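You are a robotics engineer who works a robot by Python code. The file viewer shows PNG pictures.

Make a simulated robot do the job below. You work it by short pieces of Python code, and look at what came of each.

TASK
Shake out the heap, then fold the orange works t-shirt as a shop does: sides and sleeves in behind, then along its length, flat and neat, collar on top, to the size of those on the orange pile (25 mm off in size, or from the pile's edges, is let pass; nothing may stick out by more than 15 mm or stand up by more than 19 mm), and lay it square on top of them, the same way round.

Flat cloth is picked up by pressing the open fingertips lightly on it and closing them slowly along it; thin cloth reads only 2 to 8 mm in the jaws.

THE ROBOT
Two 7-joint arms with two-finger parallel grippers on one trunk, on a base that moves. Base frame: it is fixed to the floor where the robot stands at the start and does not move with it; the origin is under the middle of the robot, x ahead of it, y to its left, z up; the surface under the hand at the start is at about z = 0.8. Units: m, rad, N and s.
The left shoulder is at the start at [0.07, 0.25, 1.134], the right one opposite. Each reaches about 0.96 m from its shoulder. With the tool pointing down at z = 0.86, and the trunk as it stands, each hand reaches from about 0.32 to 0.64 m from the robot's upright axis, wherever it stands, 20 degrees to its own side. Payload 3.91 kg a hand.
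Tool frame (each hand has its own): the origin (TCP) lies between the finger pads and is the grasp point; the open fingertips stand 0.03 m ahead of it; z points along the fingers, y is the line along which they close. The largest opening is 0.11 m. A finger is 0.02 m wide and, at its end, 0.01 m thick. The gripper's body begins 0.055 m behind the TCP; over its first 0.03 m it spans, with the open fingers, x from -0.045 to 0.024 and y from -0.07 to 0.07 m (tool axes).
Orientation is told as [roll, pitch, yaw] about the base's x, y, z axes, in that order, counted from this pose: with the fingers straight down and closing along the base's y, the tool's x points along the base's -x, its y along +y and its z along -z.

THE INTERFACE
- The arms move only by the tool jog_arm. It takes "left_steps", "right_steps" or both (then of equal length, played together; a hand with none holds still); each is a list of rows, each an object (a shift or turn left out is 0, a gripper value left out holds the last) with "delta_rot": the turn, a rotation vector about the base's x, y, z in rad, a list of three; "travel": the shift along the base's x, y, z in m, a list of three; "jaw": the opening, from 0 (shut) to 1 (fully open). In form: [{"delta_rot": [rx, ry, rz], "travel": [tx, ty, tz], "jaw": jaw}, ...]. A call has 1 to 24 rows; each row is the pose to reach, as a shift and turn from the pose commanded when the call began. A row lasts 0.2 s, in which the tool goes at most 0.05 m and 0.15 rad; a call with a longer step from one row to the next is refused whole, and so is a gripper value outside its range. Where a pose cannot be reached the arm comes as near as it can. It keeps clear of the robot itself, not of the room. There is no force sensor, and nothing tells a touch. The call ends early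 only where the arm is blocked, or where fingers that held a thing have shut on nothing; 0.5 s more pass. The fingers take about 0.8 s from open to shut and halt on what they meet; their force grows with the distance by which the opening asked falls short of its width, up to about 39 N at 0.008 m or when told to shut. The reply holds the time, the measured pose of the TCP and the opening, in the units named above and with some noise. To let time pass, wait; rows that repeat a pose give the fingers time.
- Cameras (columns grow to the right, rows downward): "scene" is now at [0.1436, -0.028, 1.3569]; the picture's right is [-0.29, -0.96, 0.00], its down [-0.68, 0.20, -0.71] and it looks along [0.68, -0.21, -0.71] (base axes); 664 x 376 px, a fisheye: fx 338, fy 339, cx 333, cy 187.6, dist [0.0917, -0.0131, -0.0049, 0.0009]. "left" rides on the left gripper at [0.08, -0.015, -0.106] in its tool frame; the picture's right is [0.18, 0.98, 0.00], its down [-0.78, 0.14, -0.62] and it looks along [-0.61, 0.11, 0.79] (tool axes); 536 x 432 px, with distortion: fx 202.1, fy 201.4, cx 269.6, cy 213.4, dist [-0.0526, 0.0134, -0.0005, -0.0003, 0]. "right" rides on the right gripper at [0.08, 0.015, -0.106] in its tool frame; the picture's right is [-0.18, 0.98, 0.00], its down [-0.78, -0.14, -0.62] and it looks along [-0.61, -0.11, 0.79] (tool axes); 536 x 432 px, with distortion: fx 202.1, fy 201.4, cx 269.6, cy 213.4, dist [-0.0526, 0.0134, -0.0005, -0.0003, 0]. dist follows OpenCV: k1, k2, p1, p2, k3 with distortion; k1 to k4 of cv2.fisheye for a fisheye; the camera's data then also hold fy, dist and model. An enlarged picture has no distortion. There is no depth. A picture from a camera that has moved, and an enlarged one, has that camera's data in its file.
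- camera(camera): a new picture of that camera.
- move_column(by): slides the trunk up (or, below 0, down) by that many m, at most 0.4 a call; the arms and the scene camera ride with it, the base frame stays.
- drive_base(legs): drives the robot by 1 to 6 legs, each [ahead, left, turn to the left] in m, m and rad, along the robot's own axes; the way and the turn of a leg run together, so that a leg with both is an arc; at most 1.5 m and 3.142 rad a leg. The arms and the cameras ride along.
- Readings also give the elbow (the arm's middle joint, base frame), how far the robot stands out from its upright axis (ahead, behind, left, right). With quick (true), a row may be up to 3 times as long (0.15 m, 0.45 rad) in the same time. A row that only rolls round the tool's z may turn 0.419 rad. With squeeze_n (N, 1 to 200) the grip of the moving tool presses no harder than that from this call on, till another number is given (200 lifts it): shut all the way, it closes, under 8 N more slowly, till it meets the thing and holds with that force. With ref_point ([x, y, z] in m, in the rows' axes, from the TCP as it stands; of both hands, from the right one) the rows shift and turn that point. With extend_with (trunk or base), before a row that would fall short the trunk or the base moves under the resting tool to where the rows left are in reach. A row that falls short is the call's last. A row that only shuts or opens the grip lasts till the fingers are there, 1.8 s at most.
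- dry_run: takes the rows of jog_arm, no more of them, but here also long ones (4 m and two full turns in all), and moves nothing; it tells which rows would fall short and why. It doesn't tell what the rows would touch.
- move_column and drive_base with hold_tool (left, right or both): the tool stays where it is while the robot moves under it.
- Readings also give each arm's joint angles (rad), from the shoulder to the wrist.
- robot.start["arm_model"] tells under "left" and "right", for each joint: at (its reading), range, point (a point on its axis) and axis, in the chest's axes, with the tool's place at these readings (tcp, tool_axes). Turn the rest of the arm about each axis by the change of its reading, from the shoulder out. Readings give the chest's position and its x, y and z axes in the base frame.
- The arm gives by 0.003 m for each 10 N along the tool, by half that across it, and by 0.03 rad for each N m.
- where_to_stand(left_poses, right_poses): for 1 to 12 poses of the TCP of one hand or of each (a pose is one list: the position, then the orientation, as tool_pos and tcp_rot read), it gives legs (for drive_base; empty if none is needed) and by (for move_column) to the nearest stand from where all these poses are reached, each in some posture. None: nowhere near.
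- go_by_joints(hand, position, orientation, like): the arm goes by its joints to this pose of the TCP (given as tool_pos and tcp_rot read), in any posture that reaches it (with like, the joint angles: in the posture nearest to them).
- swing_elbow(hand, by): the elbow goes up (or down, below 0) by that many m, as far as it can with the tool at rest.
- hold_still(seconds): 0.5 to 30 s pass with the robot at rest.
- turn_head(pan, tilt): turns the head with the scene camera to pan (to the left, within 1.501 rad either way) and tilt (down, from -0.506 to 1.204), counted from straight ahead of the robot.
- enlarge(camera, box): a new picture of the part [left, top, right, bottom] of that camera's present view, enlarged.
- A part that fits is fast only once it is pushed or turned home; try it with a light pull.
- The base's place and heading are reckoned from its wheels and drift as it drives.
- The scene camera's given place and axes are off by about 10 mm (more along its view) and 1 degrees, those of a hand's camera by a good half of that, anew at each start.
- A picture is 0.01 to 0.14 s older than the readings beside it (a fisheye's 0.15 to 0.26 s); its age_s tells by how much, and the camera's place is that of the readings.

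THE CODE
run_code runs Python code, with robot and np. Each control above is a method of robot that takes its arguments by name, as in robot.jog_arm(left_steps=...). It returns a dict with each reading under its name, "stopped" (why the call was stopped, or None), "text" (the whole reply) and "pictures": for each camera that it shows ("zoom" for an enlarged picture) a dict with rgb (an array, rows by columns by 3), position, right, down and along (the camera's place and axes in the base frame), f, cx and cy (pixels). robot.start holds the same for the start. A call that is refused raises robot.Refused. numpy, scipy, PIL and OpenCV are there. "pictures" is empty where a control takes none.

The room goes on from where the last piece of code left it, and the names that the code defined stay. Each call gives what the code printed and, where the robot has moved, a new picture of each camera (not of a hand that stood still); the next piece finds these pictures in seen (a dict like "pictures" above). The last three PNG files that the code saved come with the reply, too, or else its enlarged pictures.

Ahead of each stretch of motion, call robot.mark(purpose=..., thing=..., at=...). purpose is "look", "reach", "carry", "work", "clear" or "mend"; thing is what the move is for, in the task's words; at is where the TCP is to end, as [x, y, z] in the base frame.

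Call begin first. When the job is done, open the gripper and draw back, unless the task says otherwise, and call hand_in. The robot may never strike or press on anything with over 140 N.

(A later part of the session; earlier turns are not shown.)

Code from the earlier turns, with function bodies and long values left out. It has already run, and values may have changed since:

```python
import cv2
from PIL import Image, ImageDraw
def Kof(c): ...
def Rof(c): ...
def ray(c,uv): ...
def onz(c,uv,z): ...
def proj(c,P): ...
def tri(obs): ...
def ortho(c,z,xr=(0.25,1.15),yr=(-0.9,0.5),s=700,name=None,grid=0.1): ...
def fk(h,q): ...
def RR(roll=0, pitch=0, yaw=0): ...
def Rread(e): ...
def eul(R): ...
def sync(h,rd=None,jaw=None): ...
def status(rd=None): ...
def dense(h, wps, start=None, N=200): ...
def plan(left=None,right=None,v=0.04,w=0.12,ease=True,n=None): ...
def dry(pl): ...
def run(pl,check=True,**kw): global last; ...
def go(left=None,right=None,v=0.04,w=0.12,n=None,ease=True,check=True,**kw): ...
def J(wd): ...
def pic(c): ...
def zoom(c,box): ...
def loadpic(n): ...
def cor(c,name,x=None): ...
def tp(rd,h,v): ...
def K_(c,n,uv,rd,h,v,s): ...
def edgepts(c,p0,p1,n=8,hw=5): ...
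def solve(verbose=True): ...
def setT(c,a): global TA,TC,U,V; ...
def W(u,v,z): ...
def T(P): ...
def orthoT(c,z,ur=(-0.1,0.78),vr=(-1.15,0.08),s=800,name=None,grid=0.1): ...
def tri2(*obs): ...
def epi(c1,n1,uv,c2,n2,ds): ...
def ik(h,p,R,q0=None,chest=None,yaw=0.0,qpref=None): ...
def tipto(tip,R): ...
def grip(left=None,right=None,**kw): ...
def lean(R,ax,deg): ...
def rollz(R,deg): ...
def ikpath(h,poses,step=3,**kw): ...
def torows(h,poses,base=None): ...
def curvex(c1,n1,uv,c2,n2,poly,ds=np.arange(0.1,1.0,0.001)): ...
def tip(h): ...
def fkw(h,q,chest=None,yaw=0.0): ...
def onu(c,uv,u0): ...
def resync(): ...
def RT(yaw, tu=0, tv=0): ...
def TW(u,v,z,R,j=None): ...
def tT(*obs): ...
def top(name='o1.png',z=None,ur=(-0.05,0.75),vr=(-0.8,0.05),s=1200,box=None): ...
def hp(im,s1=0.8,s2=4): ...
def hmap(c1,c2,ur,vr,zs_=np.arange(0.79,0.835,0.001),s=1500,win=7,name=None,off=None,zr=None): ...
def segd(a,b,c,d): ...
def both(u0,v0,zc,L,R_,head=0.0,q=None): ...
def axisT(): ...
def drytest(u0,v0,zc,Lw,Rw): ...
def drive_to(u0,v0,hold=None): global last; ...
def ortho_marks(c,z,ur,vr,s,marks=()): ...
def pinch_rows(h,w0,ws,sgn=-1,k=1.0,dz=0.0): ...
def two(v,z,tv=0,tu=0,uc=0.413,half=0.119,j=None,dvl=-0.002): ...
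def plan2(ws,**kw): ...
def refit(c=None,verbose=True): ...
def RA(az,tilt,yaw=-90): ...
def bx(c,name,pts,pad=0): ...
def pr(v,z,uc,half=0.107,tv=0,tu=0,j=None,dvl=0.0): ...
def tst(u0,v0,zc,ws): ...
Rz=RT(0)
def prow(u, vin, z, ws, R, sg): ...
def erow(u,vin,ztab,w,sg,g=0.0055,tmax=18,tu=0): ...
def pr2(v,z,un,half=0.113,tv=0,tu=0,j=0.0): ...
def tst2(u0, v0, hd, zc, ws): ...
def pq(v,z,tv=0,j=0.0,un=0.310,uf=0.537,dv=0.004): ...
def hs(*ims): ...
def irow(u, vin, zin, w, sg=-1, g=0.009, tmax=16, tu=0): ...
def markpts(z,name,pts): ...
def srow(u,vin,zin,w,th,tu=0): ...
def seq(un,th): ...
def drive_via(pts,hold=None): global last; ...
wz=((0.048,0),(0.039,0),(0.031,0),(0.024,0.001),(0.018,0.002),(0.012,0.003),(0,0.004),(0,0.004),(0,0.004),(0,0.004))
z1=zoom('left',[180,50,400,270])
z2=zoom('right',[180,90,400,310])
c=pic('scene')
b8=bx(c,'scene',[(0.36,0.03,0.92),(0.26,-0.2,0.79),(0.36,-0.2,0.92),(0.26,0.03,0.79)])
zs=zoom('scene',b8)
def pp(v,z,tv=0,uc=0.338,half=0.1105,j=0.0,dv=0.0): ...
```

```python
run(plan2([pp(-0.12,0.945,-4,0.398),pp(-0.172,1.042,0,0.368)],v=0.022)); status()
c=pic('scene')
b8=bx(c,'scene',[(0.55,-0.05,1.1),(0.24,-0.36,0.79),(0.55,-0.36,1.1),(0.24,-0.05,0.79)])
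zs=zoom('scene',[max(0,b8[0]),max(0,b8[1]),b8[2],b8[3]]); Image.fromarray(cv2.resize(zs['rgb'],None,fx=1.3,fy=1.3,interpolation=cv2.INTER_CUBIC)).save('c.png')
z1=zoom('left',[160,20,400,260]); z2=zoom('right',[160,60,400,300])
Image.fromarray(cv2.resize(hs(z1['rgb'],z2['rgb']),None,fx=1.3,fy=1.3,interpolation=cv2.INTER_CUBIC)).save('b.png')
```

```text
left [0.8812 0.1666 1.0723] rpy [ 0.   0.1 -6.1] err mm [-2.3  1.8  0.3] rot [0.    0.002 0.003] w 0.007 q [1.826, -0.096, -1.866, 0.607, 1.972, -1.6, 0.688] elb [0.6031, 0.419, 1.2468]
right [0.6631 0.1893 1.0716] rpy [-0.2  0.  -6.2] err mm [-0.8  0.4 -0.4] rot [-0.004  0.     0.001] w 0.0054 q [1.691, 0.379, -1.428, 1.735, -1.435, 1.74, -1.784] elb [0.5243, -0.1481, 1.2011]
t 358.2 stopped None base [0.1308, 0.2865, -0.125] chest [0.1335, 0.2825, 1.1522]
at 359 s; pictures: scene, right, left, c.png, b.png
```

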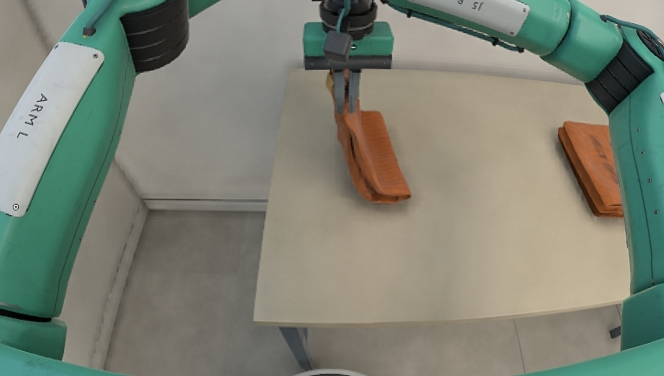

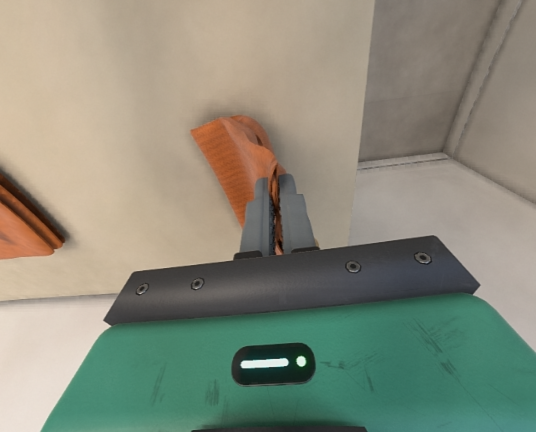

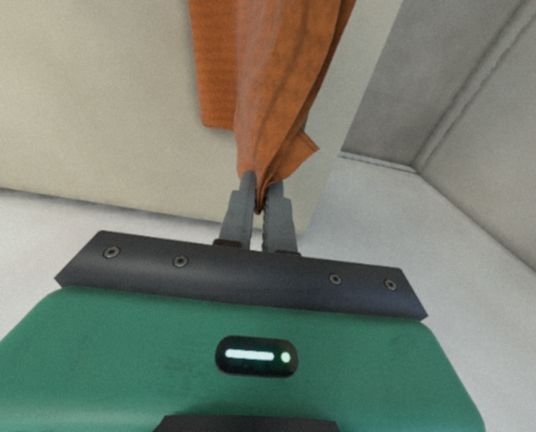

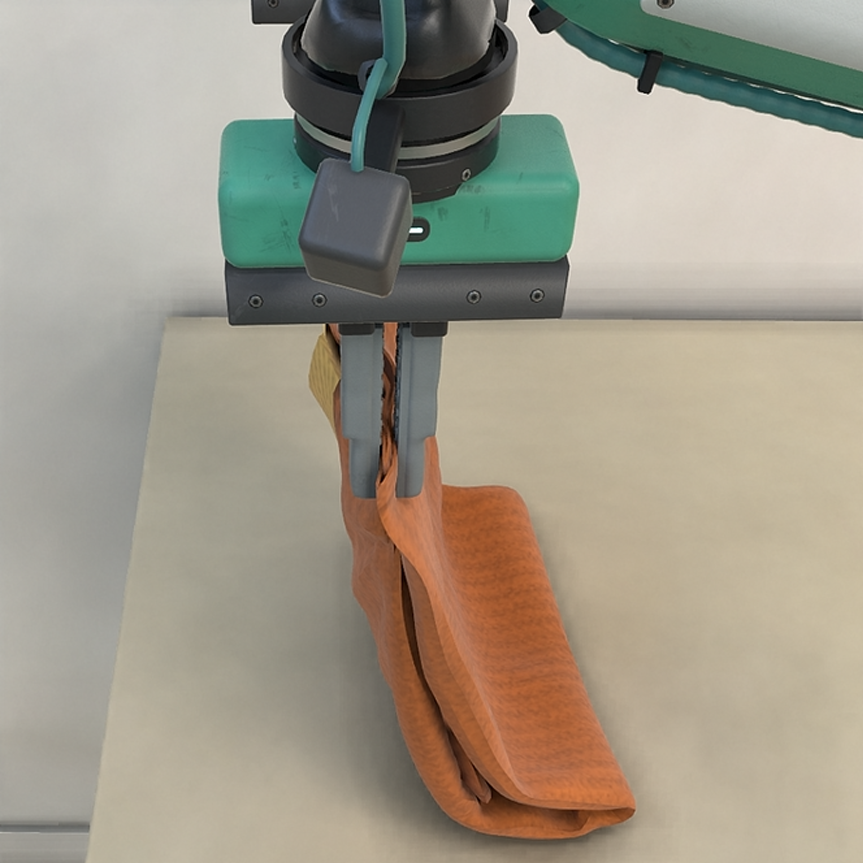

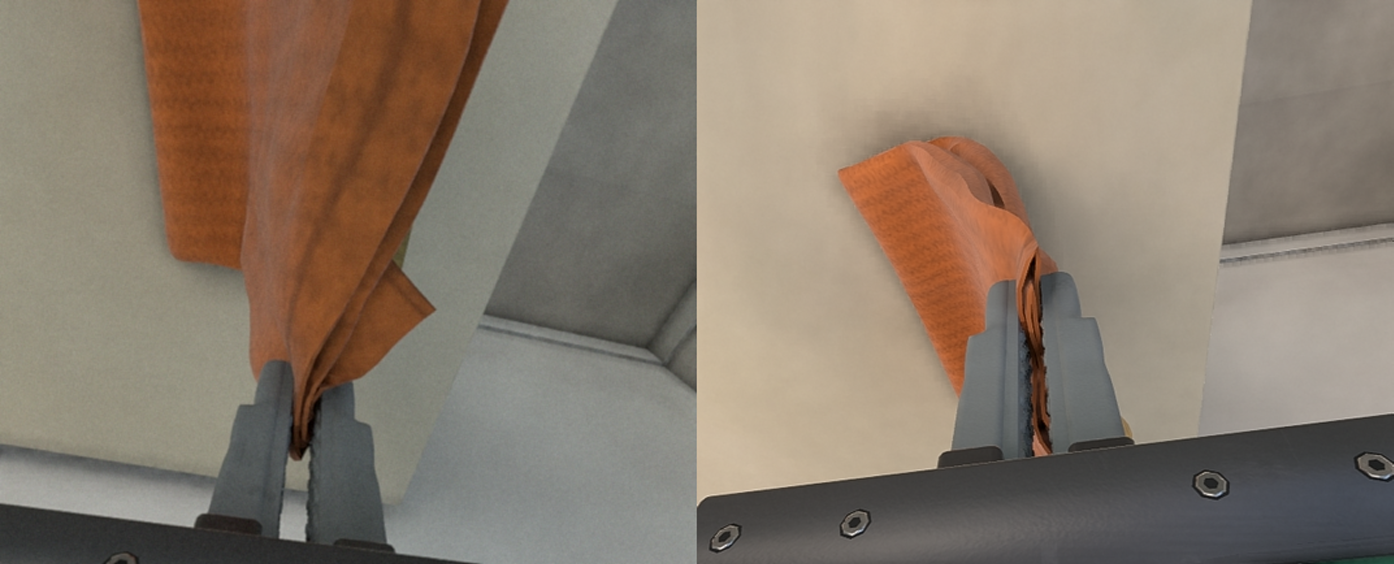

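```python
last=robot.move_column(by=0.10); resync(); print(last['stopped'],T(tip('left')),T(tip('right')),last['chest position'])
run(plan2([pp(-0.172,1.178,0,0.258)],v=0.022)); status()
c=pic('scene')
b8=bx(c,'scene',[(0.40,-0.05,1.22),(0.10,-0.30,0.85),(0.40,-0.30,1.22),(0.10,-0.05,0.85)])
print(b8)
zs=zoom('scene',[max(0,b8[0]),max(0,b8[1]),b8[2],min(375,b8[3])]); Image.fromarray(cv2.resize(zs['rgb'],None,fx=1.3,fy=1.3,interpolation=cv2.INTER_CUBIC)).save('c.png')
```

```text
None [[ 0.47680557 -0.17152082  1.14130013]] [[ 0.25735666 -0.17226324  1.14060024]] [0.1346, 0.2818, 1.2522]
left [0.7737 0.1771 1.2085] rpy [-0.1 -0.1 -6.2] err mm [-0.5  0.3  0.5] rot [-0.002 -0.002  0.001] w 0.007 q [1.984, 0.124, -1.84, 1.208, 2.025, -1.525, 1.033] elb [0.597, 0.5081, 1.4079]
right [0.5547 0.2015 1.2089] rpy [ 0.3  0.  -6.2] err mm [0.2 0.6 0.9] rot [ 0.005 -0.001  0.   ] w 0.0054 q [1.812, 0.421, -1.407, 2.016, -1.262, 1.703, -1.524] elb [0.5078, -0.162, 1.345]
t 362.9 stopped None base [0.1308, 0.2865, -0.125] chest [0.1336, 0.2821, 1.2523]
[271.0478486388692, 19.716920563690735, 419.22322816880046, 282.5131374110978]
at 363 s; pictures: scene, right, left, c.png
```

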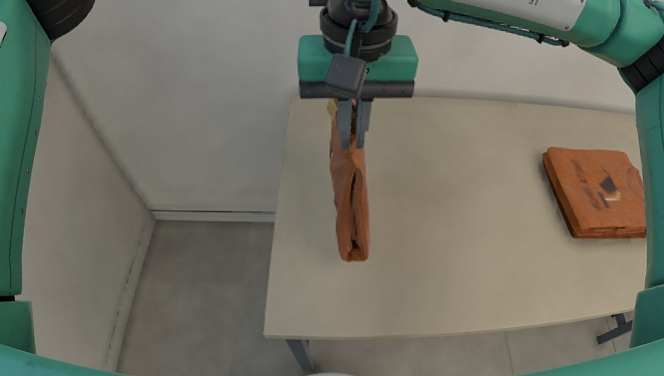

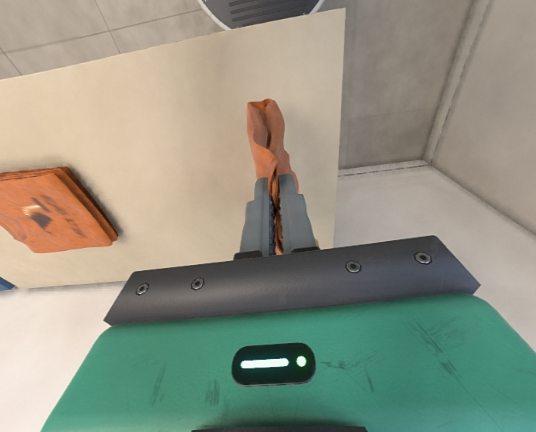

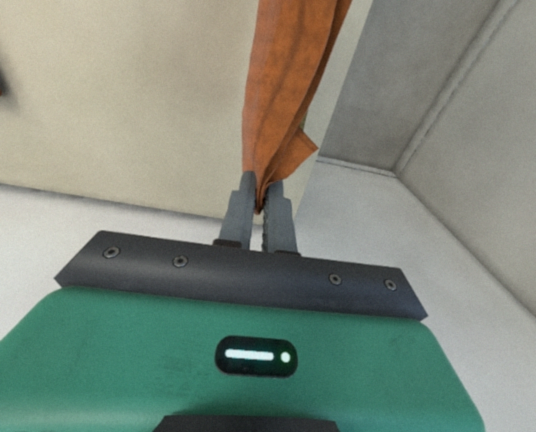

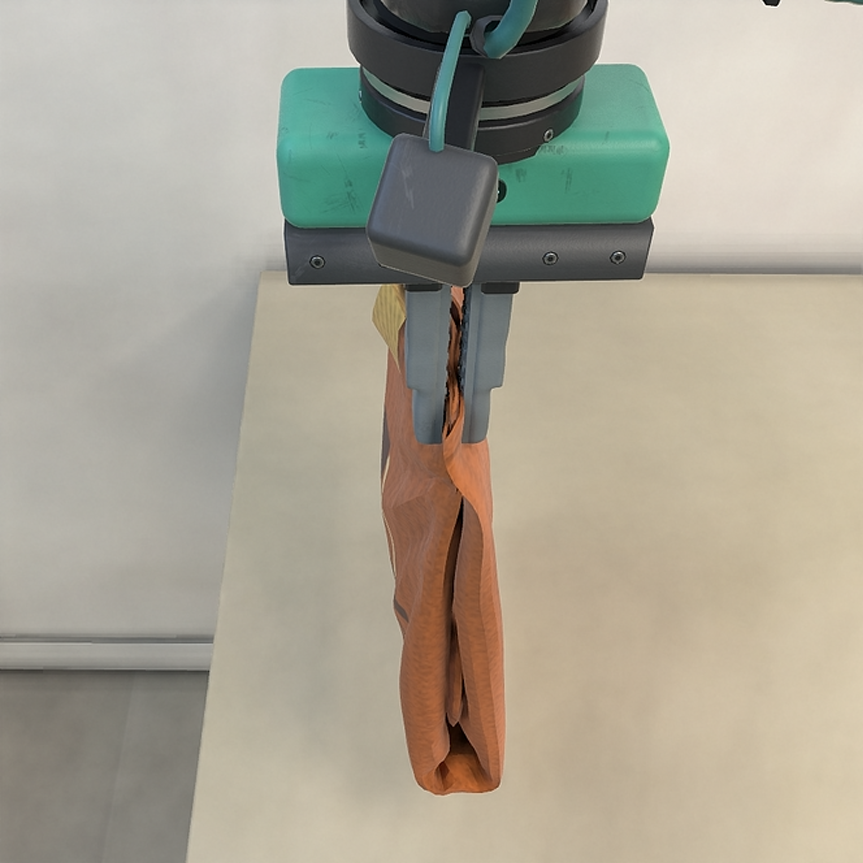

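```python
cr=pic('right'); c=pic('scene')
print(tT((c,'scene',(354,261)),(cr,'right',(262,100))))
```

```text
(array([ 0.1265, -0.1876,  0.8884]), [[-1.0, -0.0], [-1.0, 0.1]])
at 364 s; pictures: none, as the robot has not moved
```

```python
drive_via([(-0.258,-0.22),(-0.205,-0.40),(-0.203,-0.70)]); status()
c=pic('scene'); zsP=top(vr=(-1.35,-0.6),ur=(0.05,0.75),s=1400,z=0.85)
```

```text
axis [-0.198 -0.711  0.   ] head -0.3 stopped None tips [[ 0.451 -0.743  1.179]] [[ 0.231 -0.744  1.179]]
left [ 0.7943 -0.4002  1.2092] rpy [ 0.  -0.1 -5.9] err mm [0. 0. 0.] rot [0. 0. 0.] w 0.007 q [1.984, 0.124, -1.838, 1.21, 2.025, -1.527, 1.033] elb [0.6159, -0.0689, 1.4091]
right [ 0.5752 -0.377   1.2089] rpy [ 0.3  0.  -5.8] err mm [0. 0. 0.] rot [0. 0. 0.] w 0.0054 q [1.812, 0.421, -1.407, 2.018, -1.262, 1.703, -1.522] elb [0.531, -0.7399, 1.345]
t 368.0 stopped None base [0.1522, -0.2976, -0.115] chest [0.1538, -0.2985, 1.2525]
at 368 s; pictures: scene, right, left, o1.png
```

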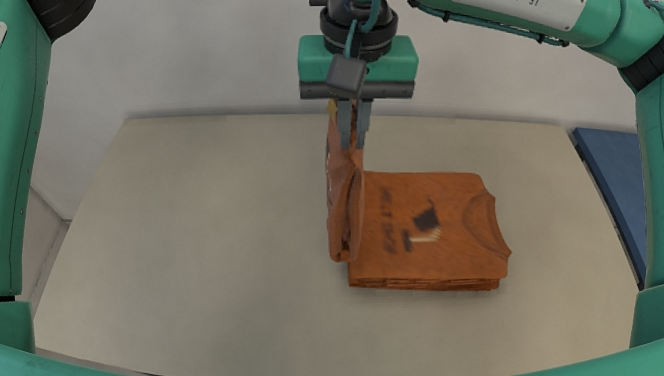

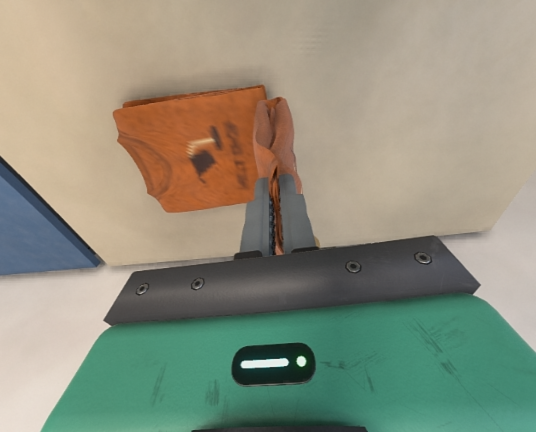

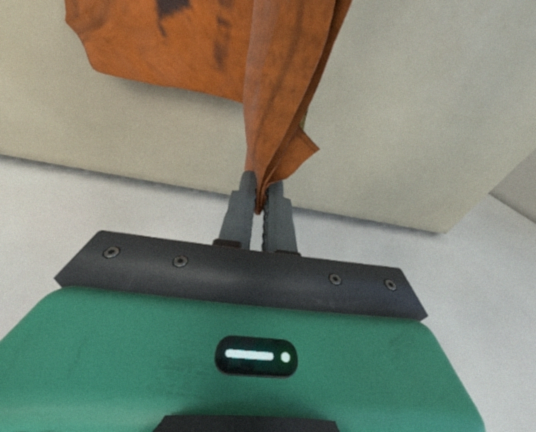

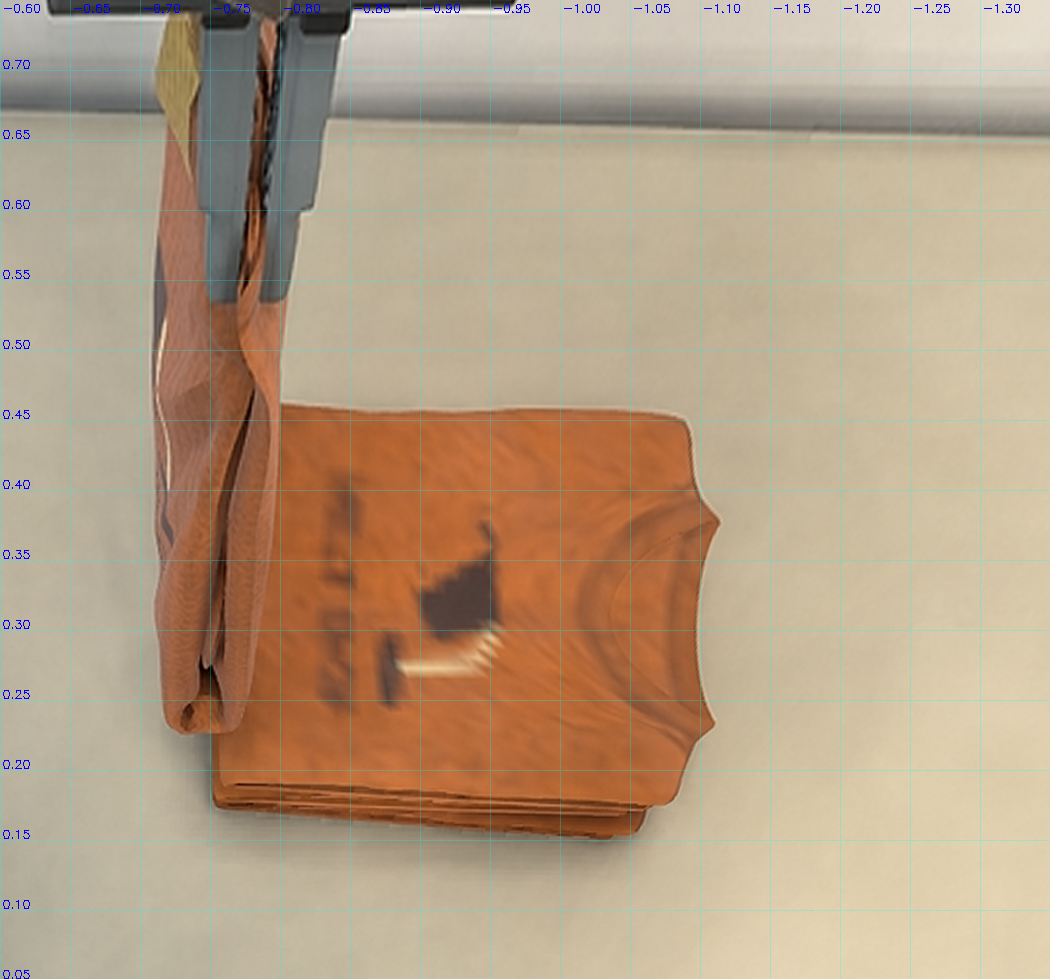

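```python
zr=zoom('right',[95,70,305,225]); zl=zoom('left',[40,0,280,130])
bP=bx(c,'scene',[(0.48,-0.72,0.86),(0.15,-1.14,0.8),(0.48,-1.14,0.86),(0.15,-0.72,0.8)])
zs=zoom('scene',bP)
Z,Q=hmap(cor(zs,'scene'),cor(zr,'right'),(0.15,0.49),(-1.14,-0.73),zs_=np.arange(0.82,0.885,0.001),s=1400,win=9,name='c.png')
print(np.percentile(Z[Q>0.6],[10,50,90]))
Image.fromarray(hs(orthoT(cor(zr,'right'),0.853,(0.14,0.50),(-1.15,-0.70),1500,None,0.02),orthoT(cor(zl,'left'),0.853,(0.14,0.50),(-1.15,-0.70),1500,None,0.02))).save('a.png')
Image.fromarray(orthoT(cor(zs,'scene'),0.853,(0.14,0.50),(-1.15,-0.70),1500,None,0.02)).save('b.png')
```

```text
off 0.003 parallax [-0.25 -0.08] meanQ 0.6294189
[0.833 0.842 0.848]
at 370 s; pictures: c.png, a.png, b.png
```

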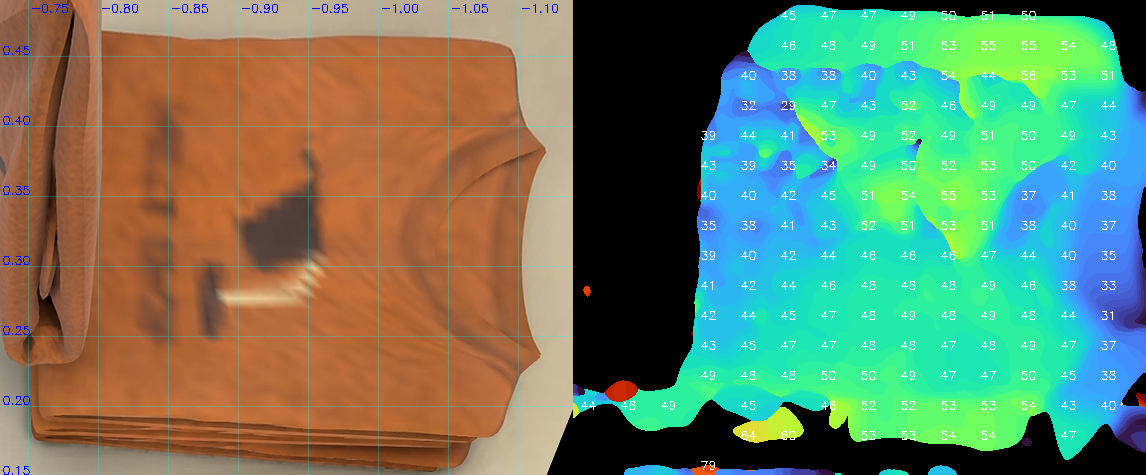

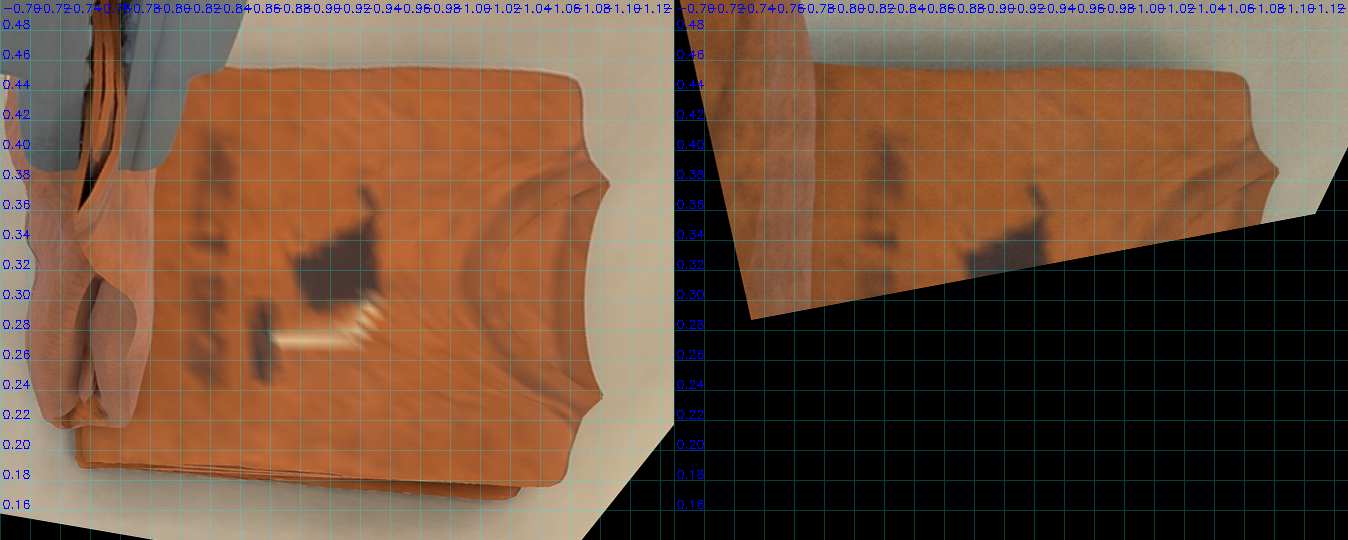

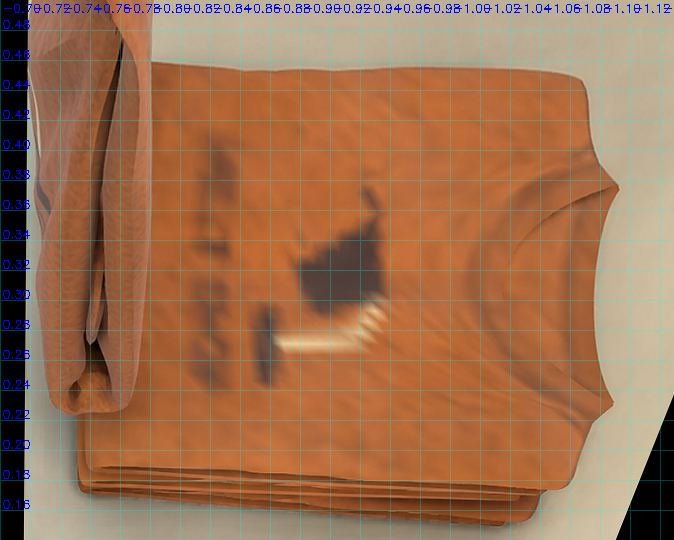

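```python
uc=0.322
for tv0,v0 in ((0,-1.0),(10,-1.025),(15,-1.04),(20,-1.06),(25,-1.08)):
    print(tv0,v0,'| here:',dry(plan2([pp(-0.743,1.172,tv0,uc)]))[:60],'| there:',tst2(-0.198,v0,0,1.252,[pp(v0+0.15,1.17,tv0,uc),pp(-0.743,1.172,tv0,uc),pp(-0.77,1.11,tv0+5,uc),pp(-0.90,0.985,(tv0+45)/2,uc),pp(-1.031,0.866,45,uc),pp(-1.065,0.895,45,uc)]))
```

```text
0 -1.0 | here: every row is in reach | there: left hand would fall short: row 20, 21 (row 20: joint 2 at its end (1 is at the shoulder); short by 0.012 m and 0.0 rad; the last pose is in reach wit
10 -1.025 | here: every row is in reach | there: every row is in reach
15 -1.04 | here: every row is in reach | there: every row is in reach
20 -1.06 | here: every row is in reach | there: every row is in reach
25 -1.08 | here: every row is in reach | there: every row is in reach
at 370 s; pictures: scene
```

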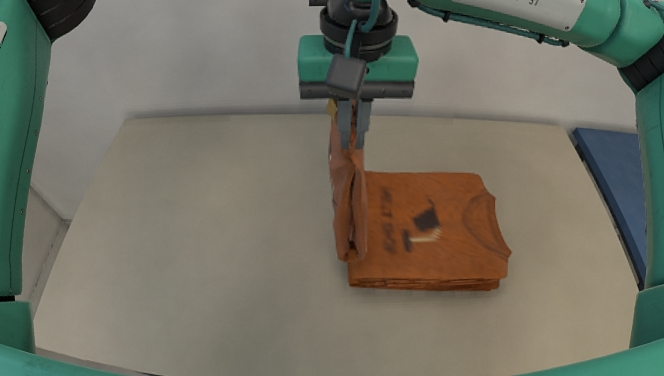

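```python
run(plan2([pp(-0.743,1.172,20,uc,dv=-0.004)],v=0.02,w=0.1))
drive_to(-0.198,-1.052,hold='both'); status()
c=pic('scene'); zsP=top(vr=(-1.35,-0.6),ur=(0.05,0.75),s=1400,z=0.845)
```

```text
axis [-0.204 -1.064  0.   ] head -0.5 stopped None tips [[ 0.431 -0.754  1.171]] [[ 0.211 -0.75   1.171]]
left [ 0.7718 -0.4185  1.1994] rpy [20.   0.2 -6.6] err mm [0. 0. 0.] rot [0. 0. 0.] w 0.007 q [2.15, 0.649, -2.101, 1.574, 1.777, -1.677, 0.78] elb [0.5139, -0.2109, 1.4251]
right [ 0.5531 -0.3905  1.1992] rpy [19.8  0.1 -6.4] err mm [0. 0. 0.] rot [0. 0. 0.] w 0.0054 q [1.754, -0.262, -1.403, 1.44, -1.463, 1.368, -1.422] elb [0.5331, -0.8231, 1.326]
t 379.2 stopped None base [0.1078, -0.6473, -0.118] chest [0.1132, -0.6408, 1.2524]
at 379 s; pictures: scene, right, left, o1.png
```

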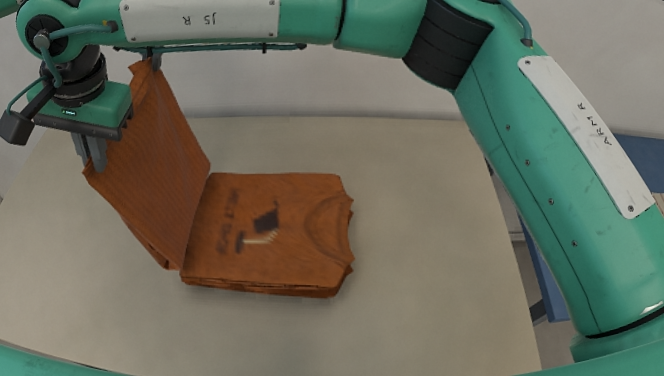

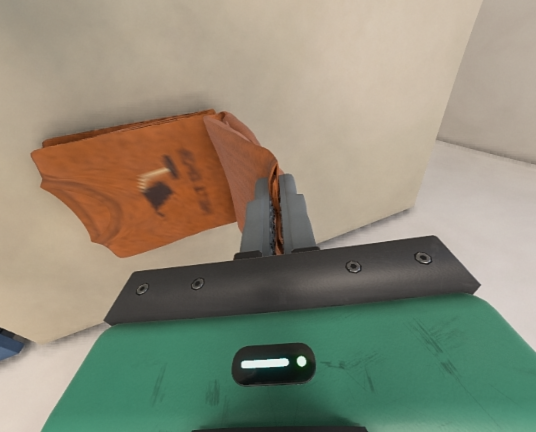

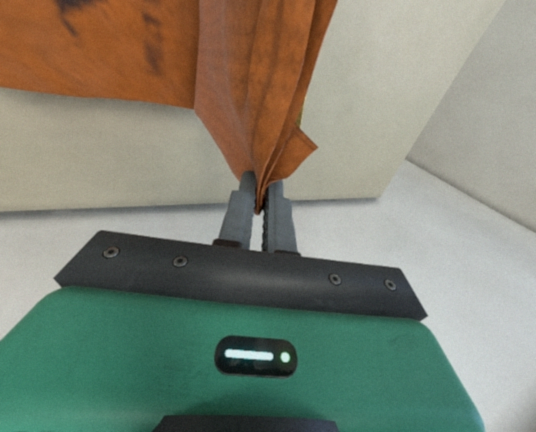

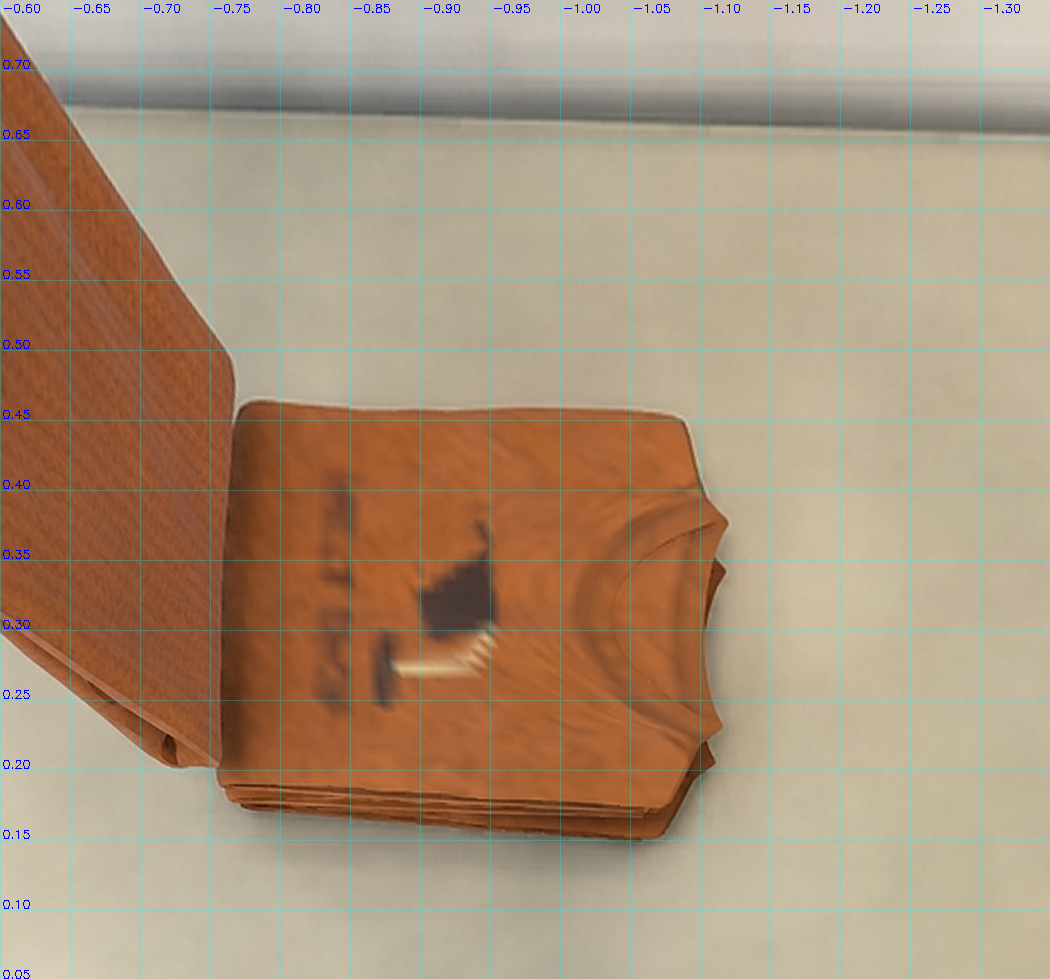

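```python
zs=zoom('scene',[130,140,270,300]); zr=zoom('right',[170,85,290,185]); zl=zoom('left',[140,60,260,160])
Image.fromarray(zs['rgb']).save('a.png'); Image.fromarray(hs(zr['rgb'],zl['rgb'])).save('b.png'); print(zs['rgb'].shape,zr['rgb'].shape,zl['rgb'].shape)
```

```text
(664, 664, 3) (434, 536, 3) (434, 536, 3)
at 379 s; pictures: a.png, b.png
```

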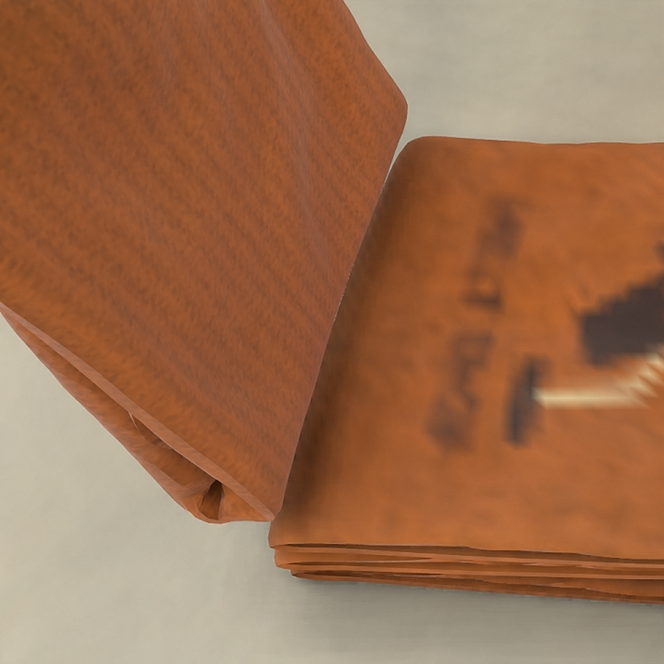

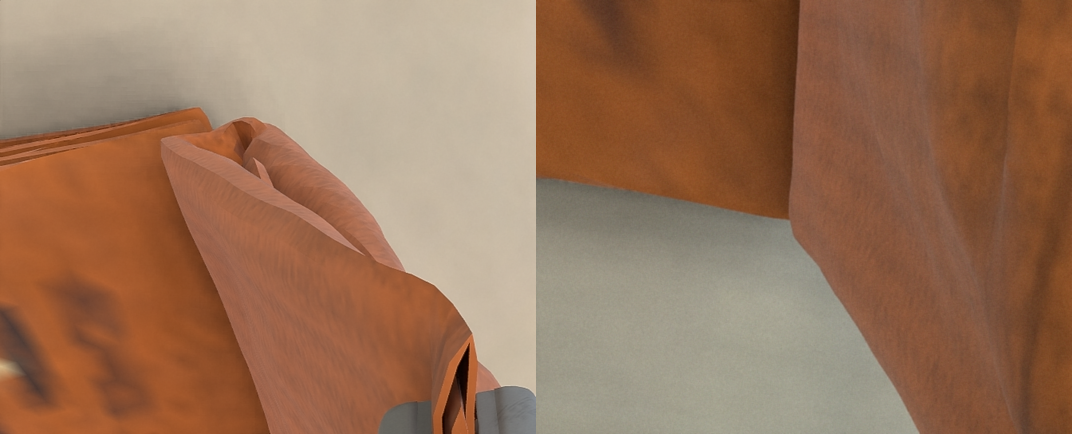

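```python
print('near hem side',tT((zs,'scene',(274,518)),(zr,'right',(162,139))))
print('near front side',tT((zs,'scene',(203,517)),(zr,'right',(250,118))))
print('far hem side',tT((zs,'scene',(407,108)),(zl,'left',(790-536,222))))
print('pile near corner',tT((zs,'scene',(270,546)),(zr,'right',(203,110))))
```

```text
near hem side (array([ 0.1902, -0.775 ,  0.8814]), [[3.3, -4.0], [1.0, -5.7]])
near front side (array([ 0.1931, -0.7358,  0.8746]), [[1.8, -1.9], [0.7, -2.7]])
far hem side (array([ 0.4506, -0.7841,  0.8863]), [[-2.3, 1.1], [-3.0, 1.8]])
pile near corner (array([ 0.192 , -0.7528,  0.8347]), [[-1.2, 1.3], [-0.4, 1.9]])
at 379 s; pictures: none, as the robot has not moved
```

```python
robot.mark(purpose='carry',thing='folded orange works t-shirt onto the orange pile',at=list(map(float,pp(-1.04,0.868,45,0.314)[0][0])))
ws=[pp(-0.737,1.147,20,0.325,dv=-0.007),pp(-0.748,1.129,21,0.325,dv=-0.008),pp(-0.793,1.107,24,0.324,dv=-0.008),pp(-0.837,1.074,27,0.322,dv=-0.008),pp(-0.888,1.028,31,0.320,dv=-0.008)]
run(plan2(ws,v=0.014,w=0.08)); status()
c=pic('scene'); zsP=top(vr=(-1.2,-0.65),ur=(0.1,0.55),s=1800,z=0.85)
zr=zoom('right',[120,40,420,290]); Image.fromarray(cv2.resize(zr['rgb'],None,fx=1.6,fy=1.6,interpolation=cv2.INTER_CUBIC)).save('b.png')
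```

```text
left [ 0.755  -0.5678  1.054 ] rpy [30.9 -0.3 -6.1] err mm [-0.3 -2.8  0.3] rot [-0.003 -0.005  0.003] w 0.007 q [1.906, 0.264, -2.155, 1.492, 1.707, -1.609, 1.115] elb [0.5879, -0.361, 1.3701]
right [ 0.5365 -0.5345  1.0536] rpy [31.   0.1 -6.3] err mm [ 0.  -1.6 -0.1] rot [ 0.     0.002 -0.001] w 0.0054 q [1.485, 0.188, -1.581, 1.967, -1.777, 1.049, -1.344] elb [0.5331, -1.002, 1.2181]
t 384.2 stopped None base [0.1078, -0.6472, -0.118] chest [0.1132, -0.6433, 1.2518]
at 385 s; pictures: scene, right, left, o1.png, b.png
```

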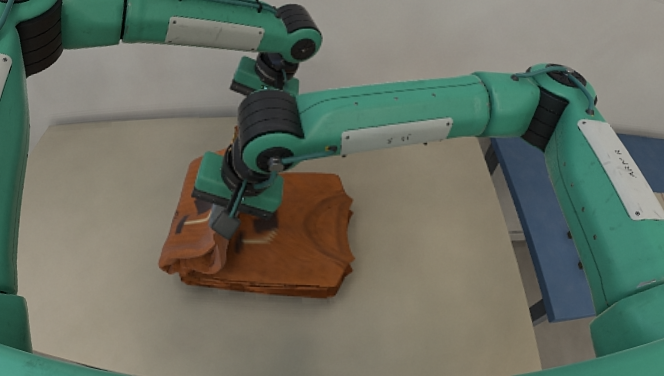

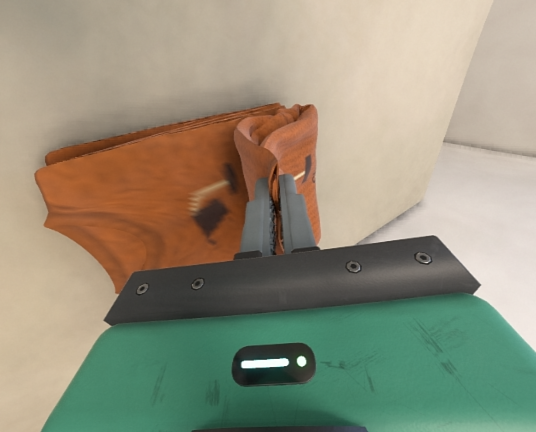

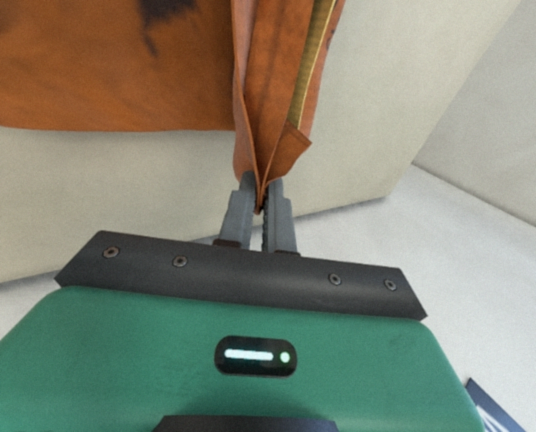

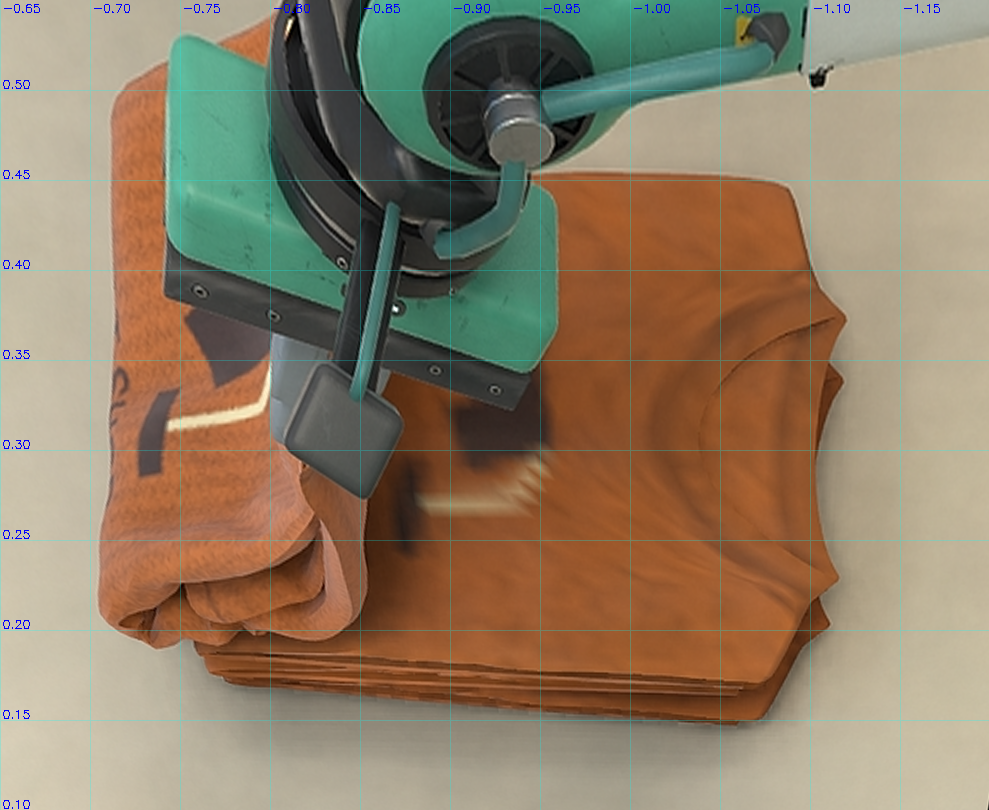

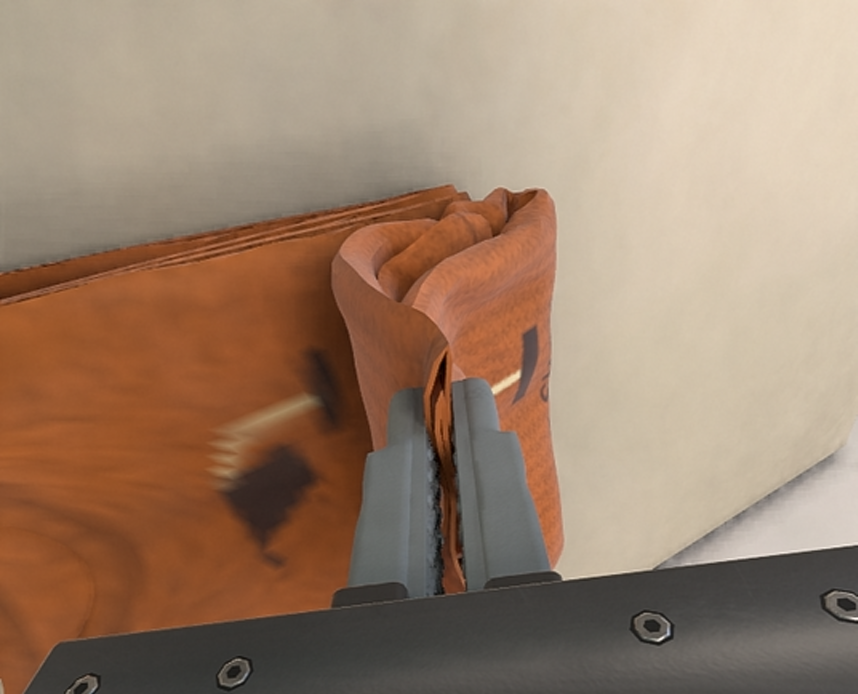

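```python
ws=[pp(-0.945,0.995,35,0.318,dv=-0.008),pp(-0.995,0.945,39,0.316,dv=-0.008)]
run(plan2(ws,v=0.014,w=0.08)); status()
c=pic('scene'); zsP=top(vr=(-1.2,-0.65),ur=(0.1,0.55),s=1800,z=0.865)
zr=zoom('right',[160,40,460,290]); Image.fromarray(cv2.resize(zr['rgb'],None,fx=1.6,fy=1.6,interpolation=cv2.INTER_CUBIC)).save('b.png')
```

```text
left [ 0.7396 -0.6759  0.9688] rpy [39.  -0.3 -6.2] err mm [ 0.3 -1.6  0.5] rot [-0.    -0.005  0.001] w 0.007 q [1.703, -0.063, -2.189, 1.196, 1.682, -1.679, 1.187] elb [0.596, -0.4921, 1.2952]
right [ 0.5198 -0.6443  0.9689] rpy [38.9  0.2 -6.3] err mm [-0.6 -2.   0.6] rot [-0.001  0.004 -0.001] w 0.0054 q [1.281, 0.543, -1.669, 2.143, -1.951, 0.824, -1.513] elb [0.459, -1.1278, 1.151]
t 391.7 stopped None base [0.1078, -0.6472, -0.118] chest [0.113, -0.6442, 1.2532]
at 392 s; pictures: scene, right, left, o1.png, b.png
```

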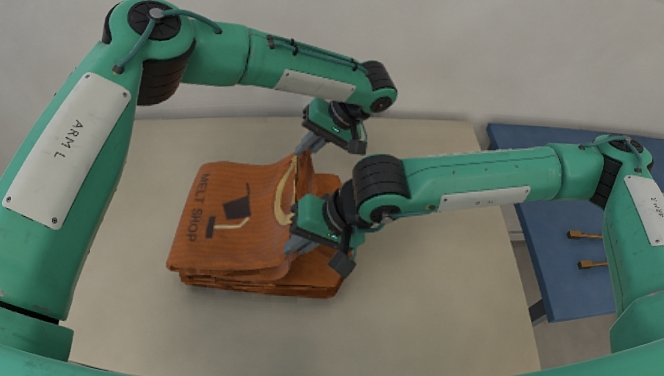

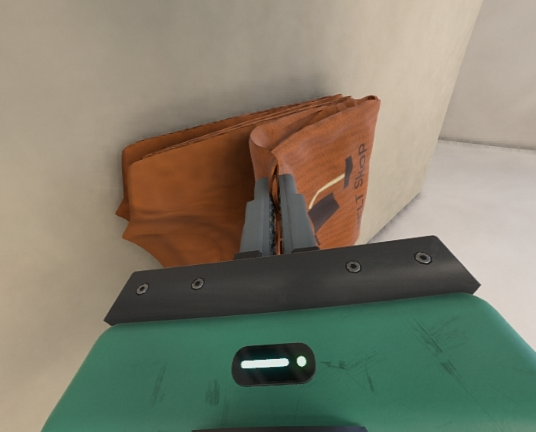

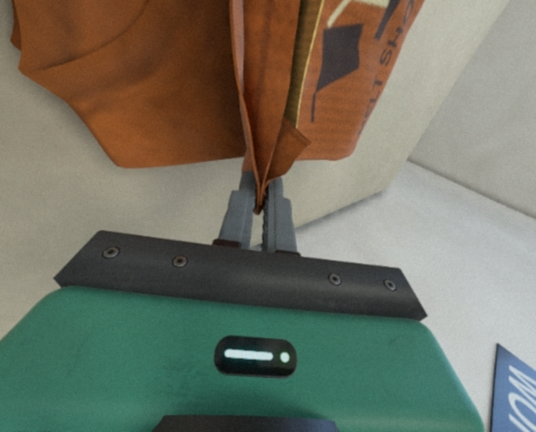

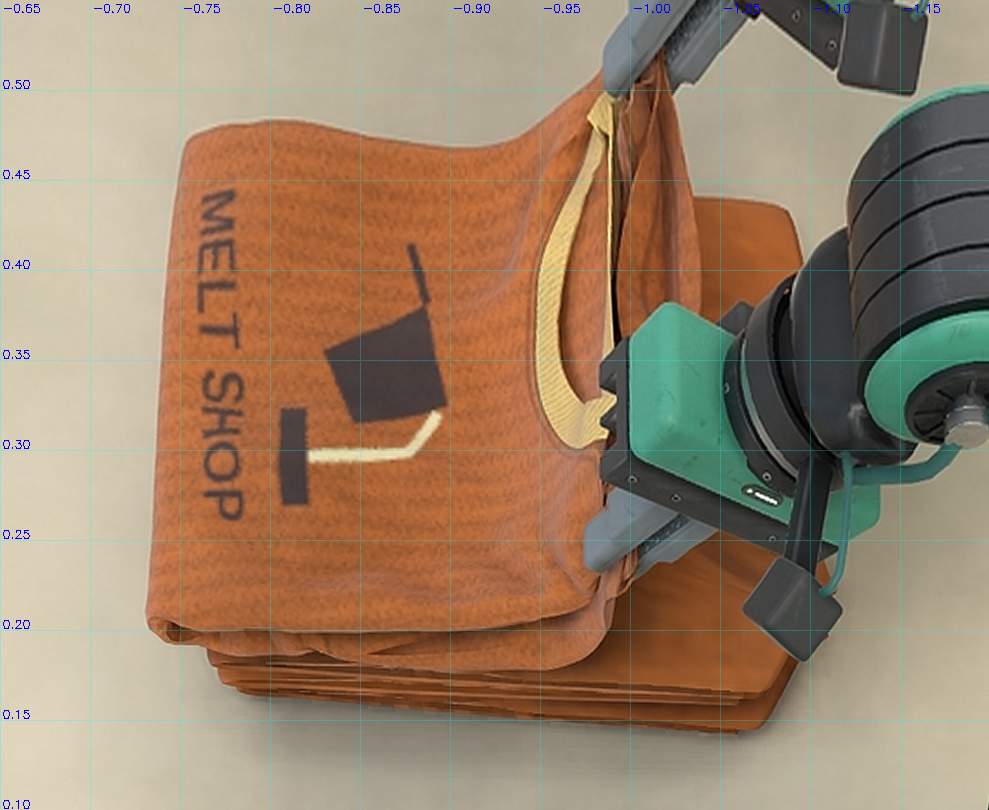

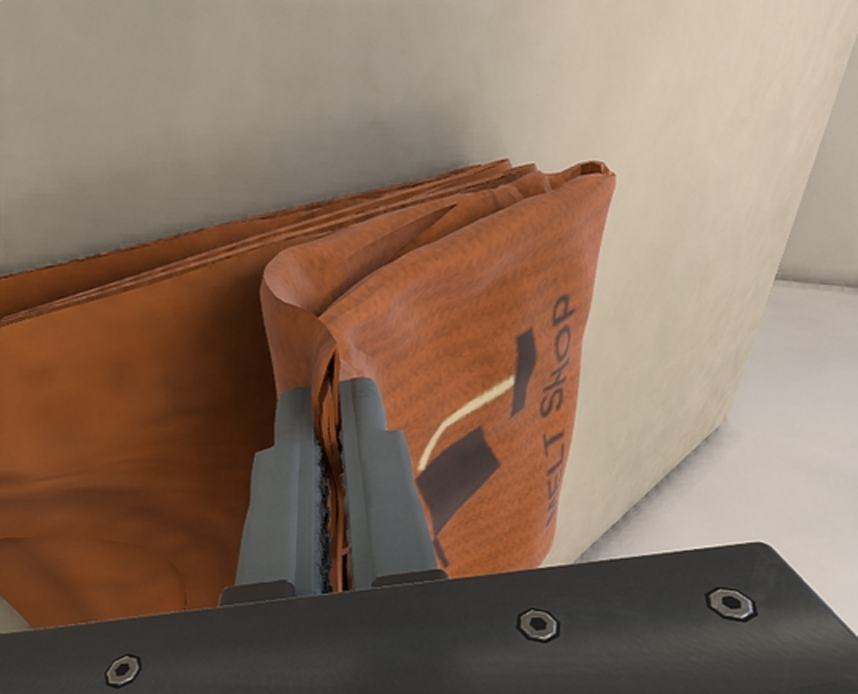

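```python
b10=bx(c,'scene',[(0.26,-0.71,0.9),(0.16,-1.02,0.82),(0.26,-1.02,0.9),(0.16,-0.71,0.82)])
zs=zoom('scene',b10); Image.fromarray(cv2.resize(zs['rgb'],None,fx=1.8,fy=1.8,interpolation=cv2.INTER_CUBIC)[300:900]).save('a.png')
zr2=zoom('right',[300,70,400,150]); Image.fromarray(cv2.resize(zr2['rgb'],None,fx=1.6,fy=1.6,interpolation=cv2.INTER_CUBIC)).save('b.png')
Z,Q=hmap(cor(zsP,'scene'),cor(zr,'right'),(0.17,0.49),(-0.98,-0.71),zs_=np.arange(0.84,0.92,0.0015),s=1600,win=8,name='c.png')
```

```text
off 0.004 parallax [0.49 0.94] meanQ 0.43181306
at 392 s; pictures: a.png, b.png, c.png
```

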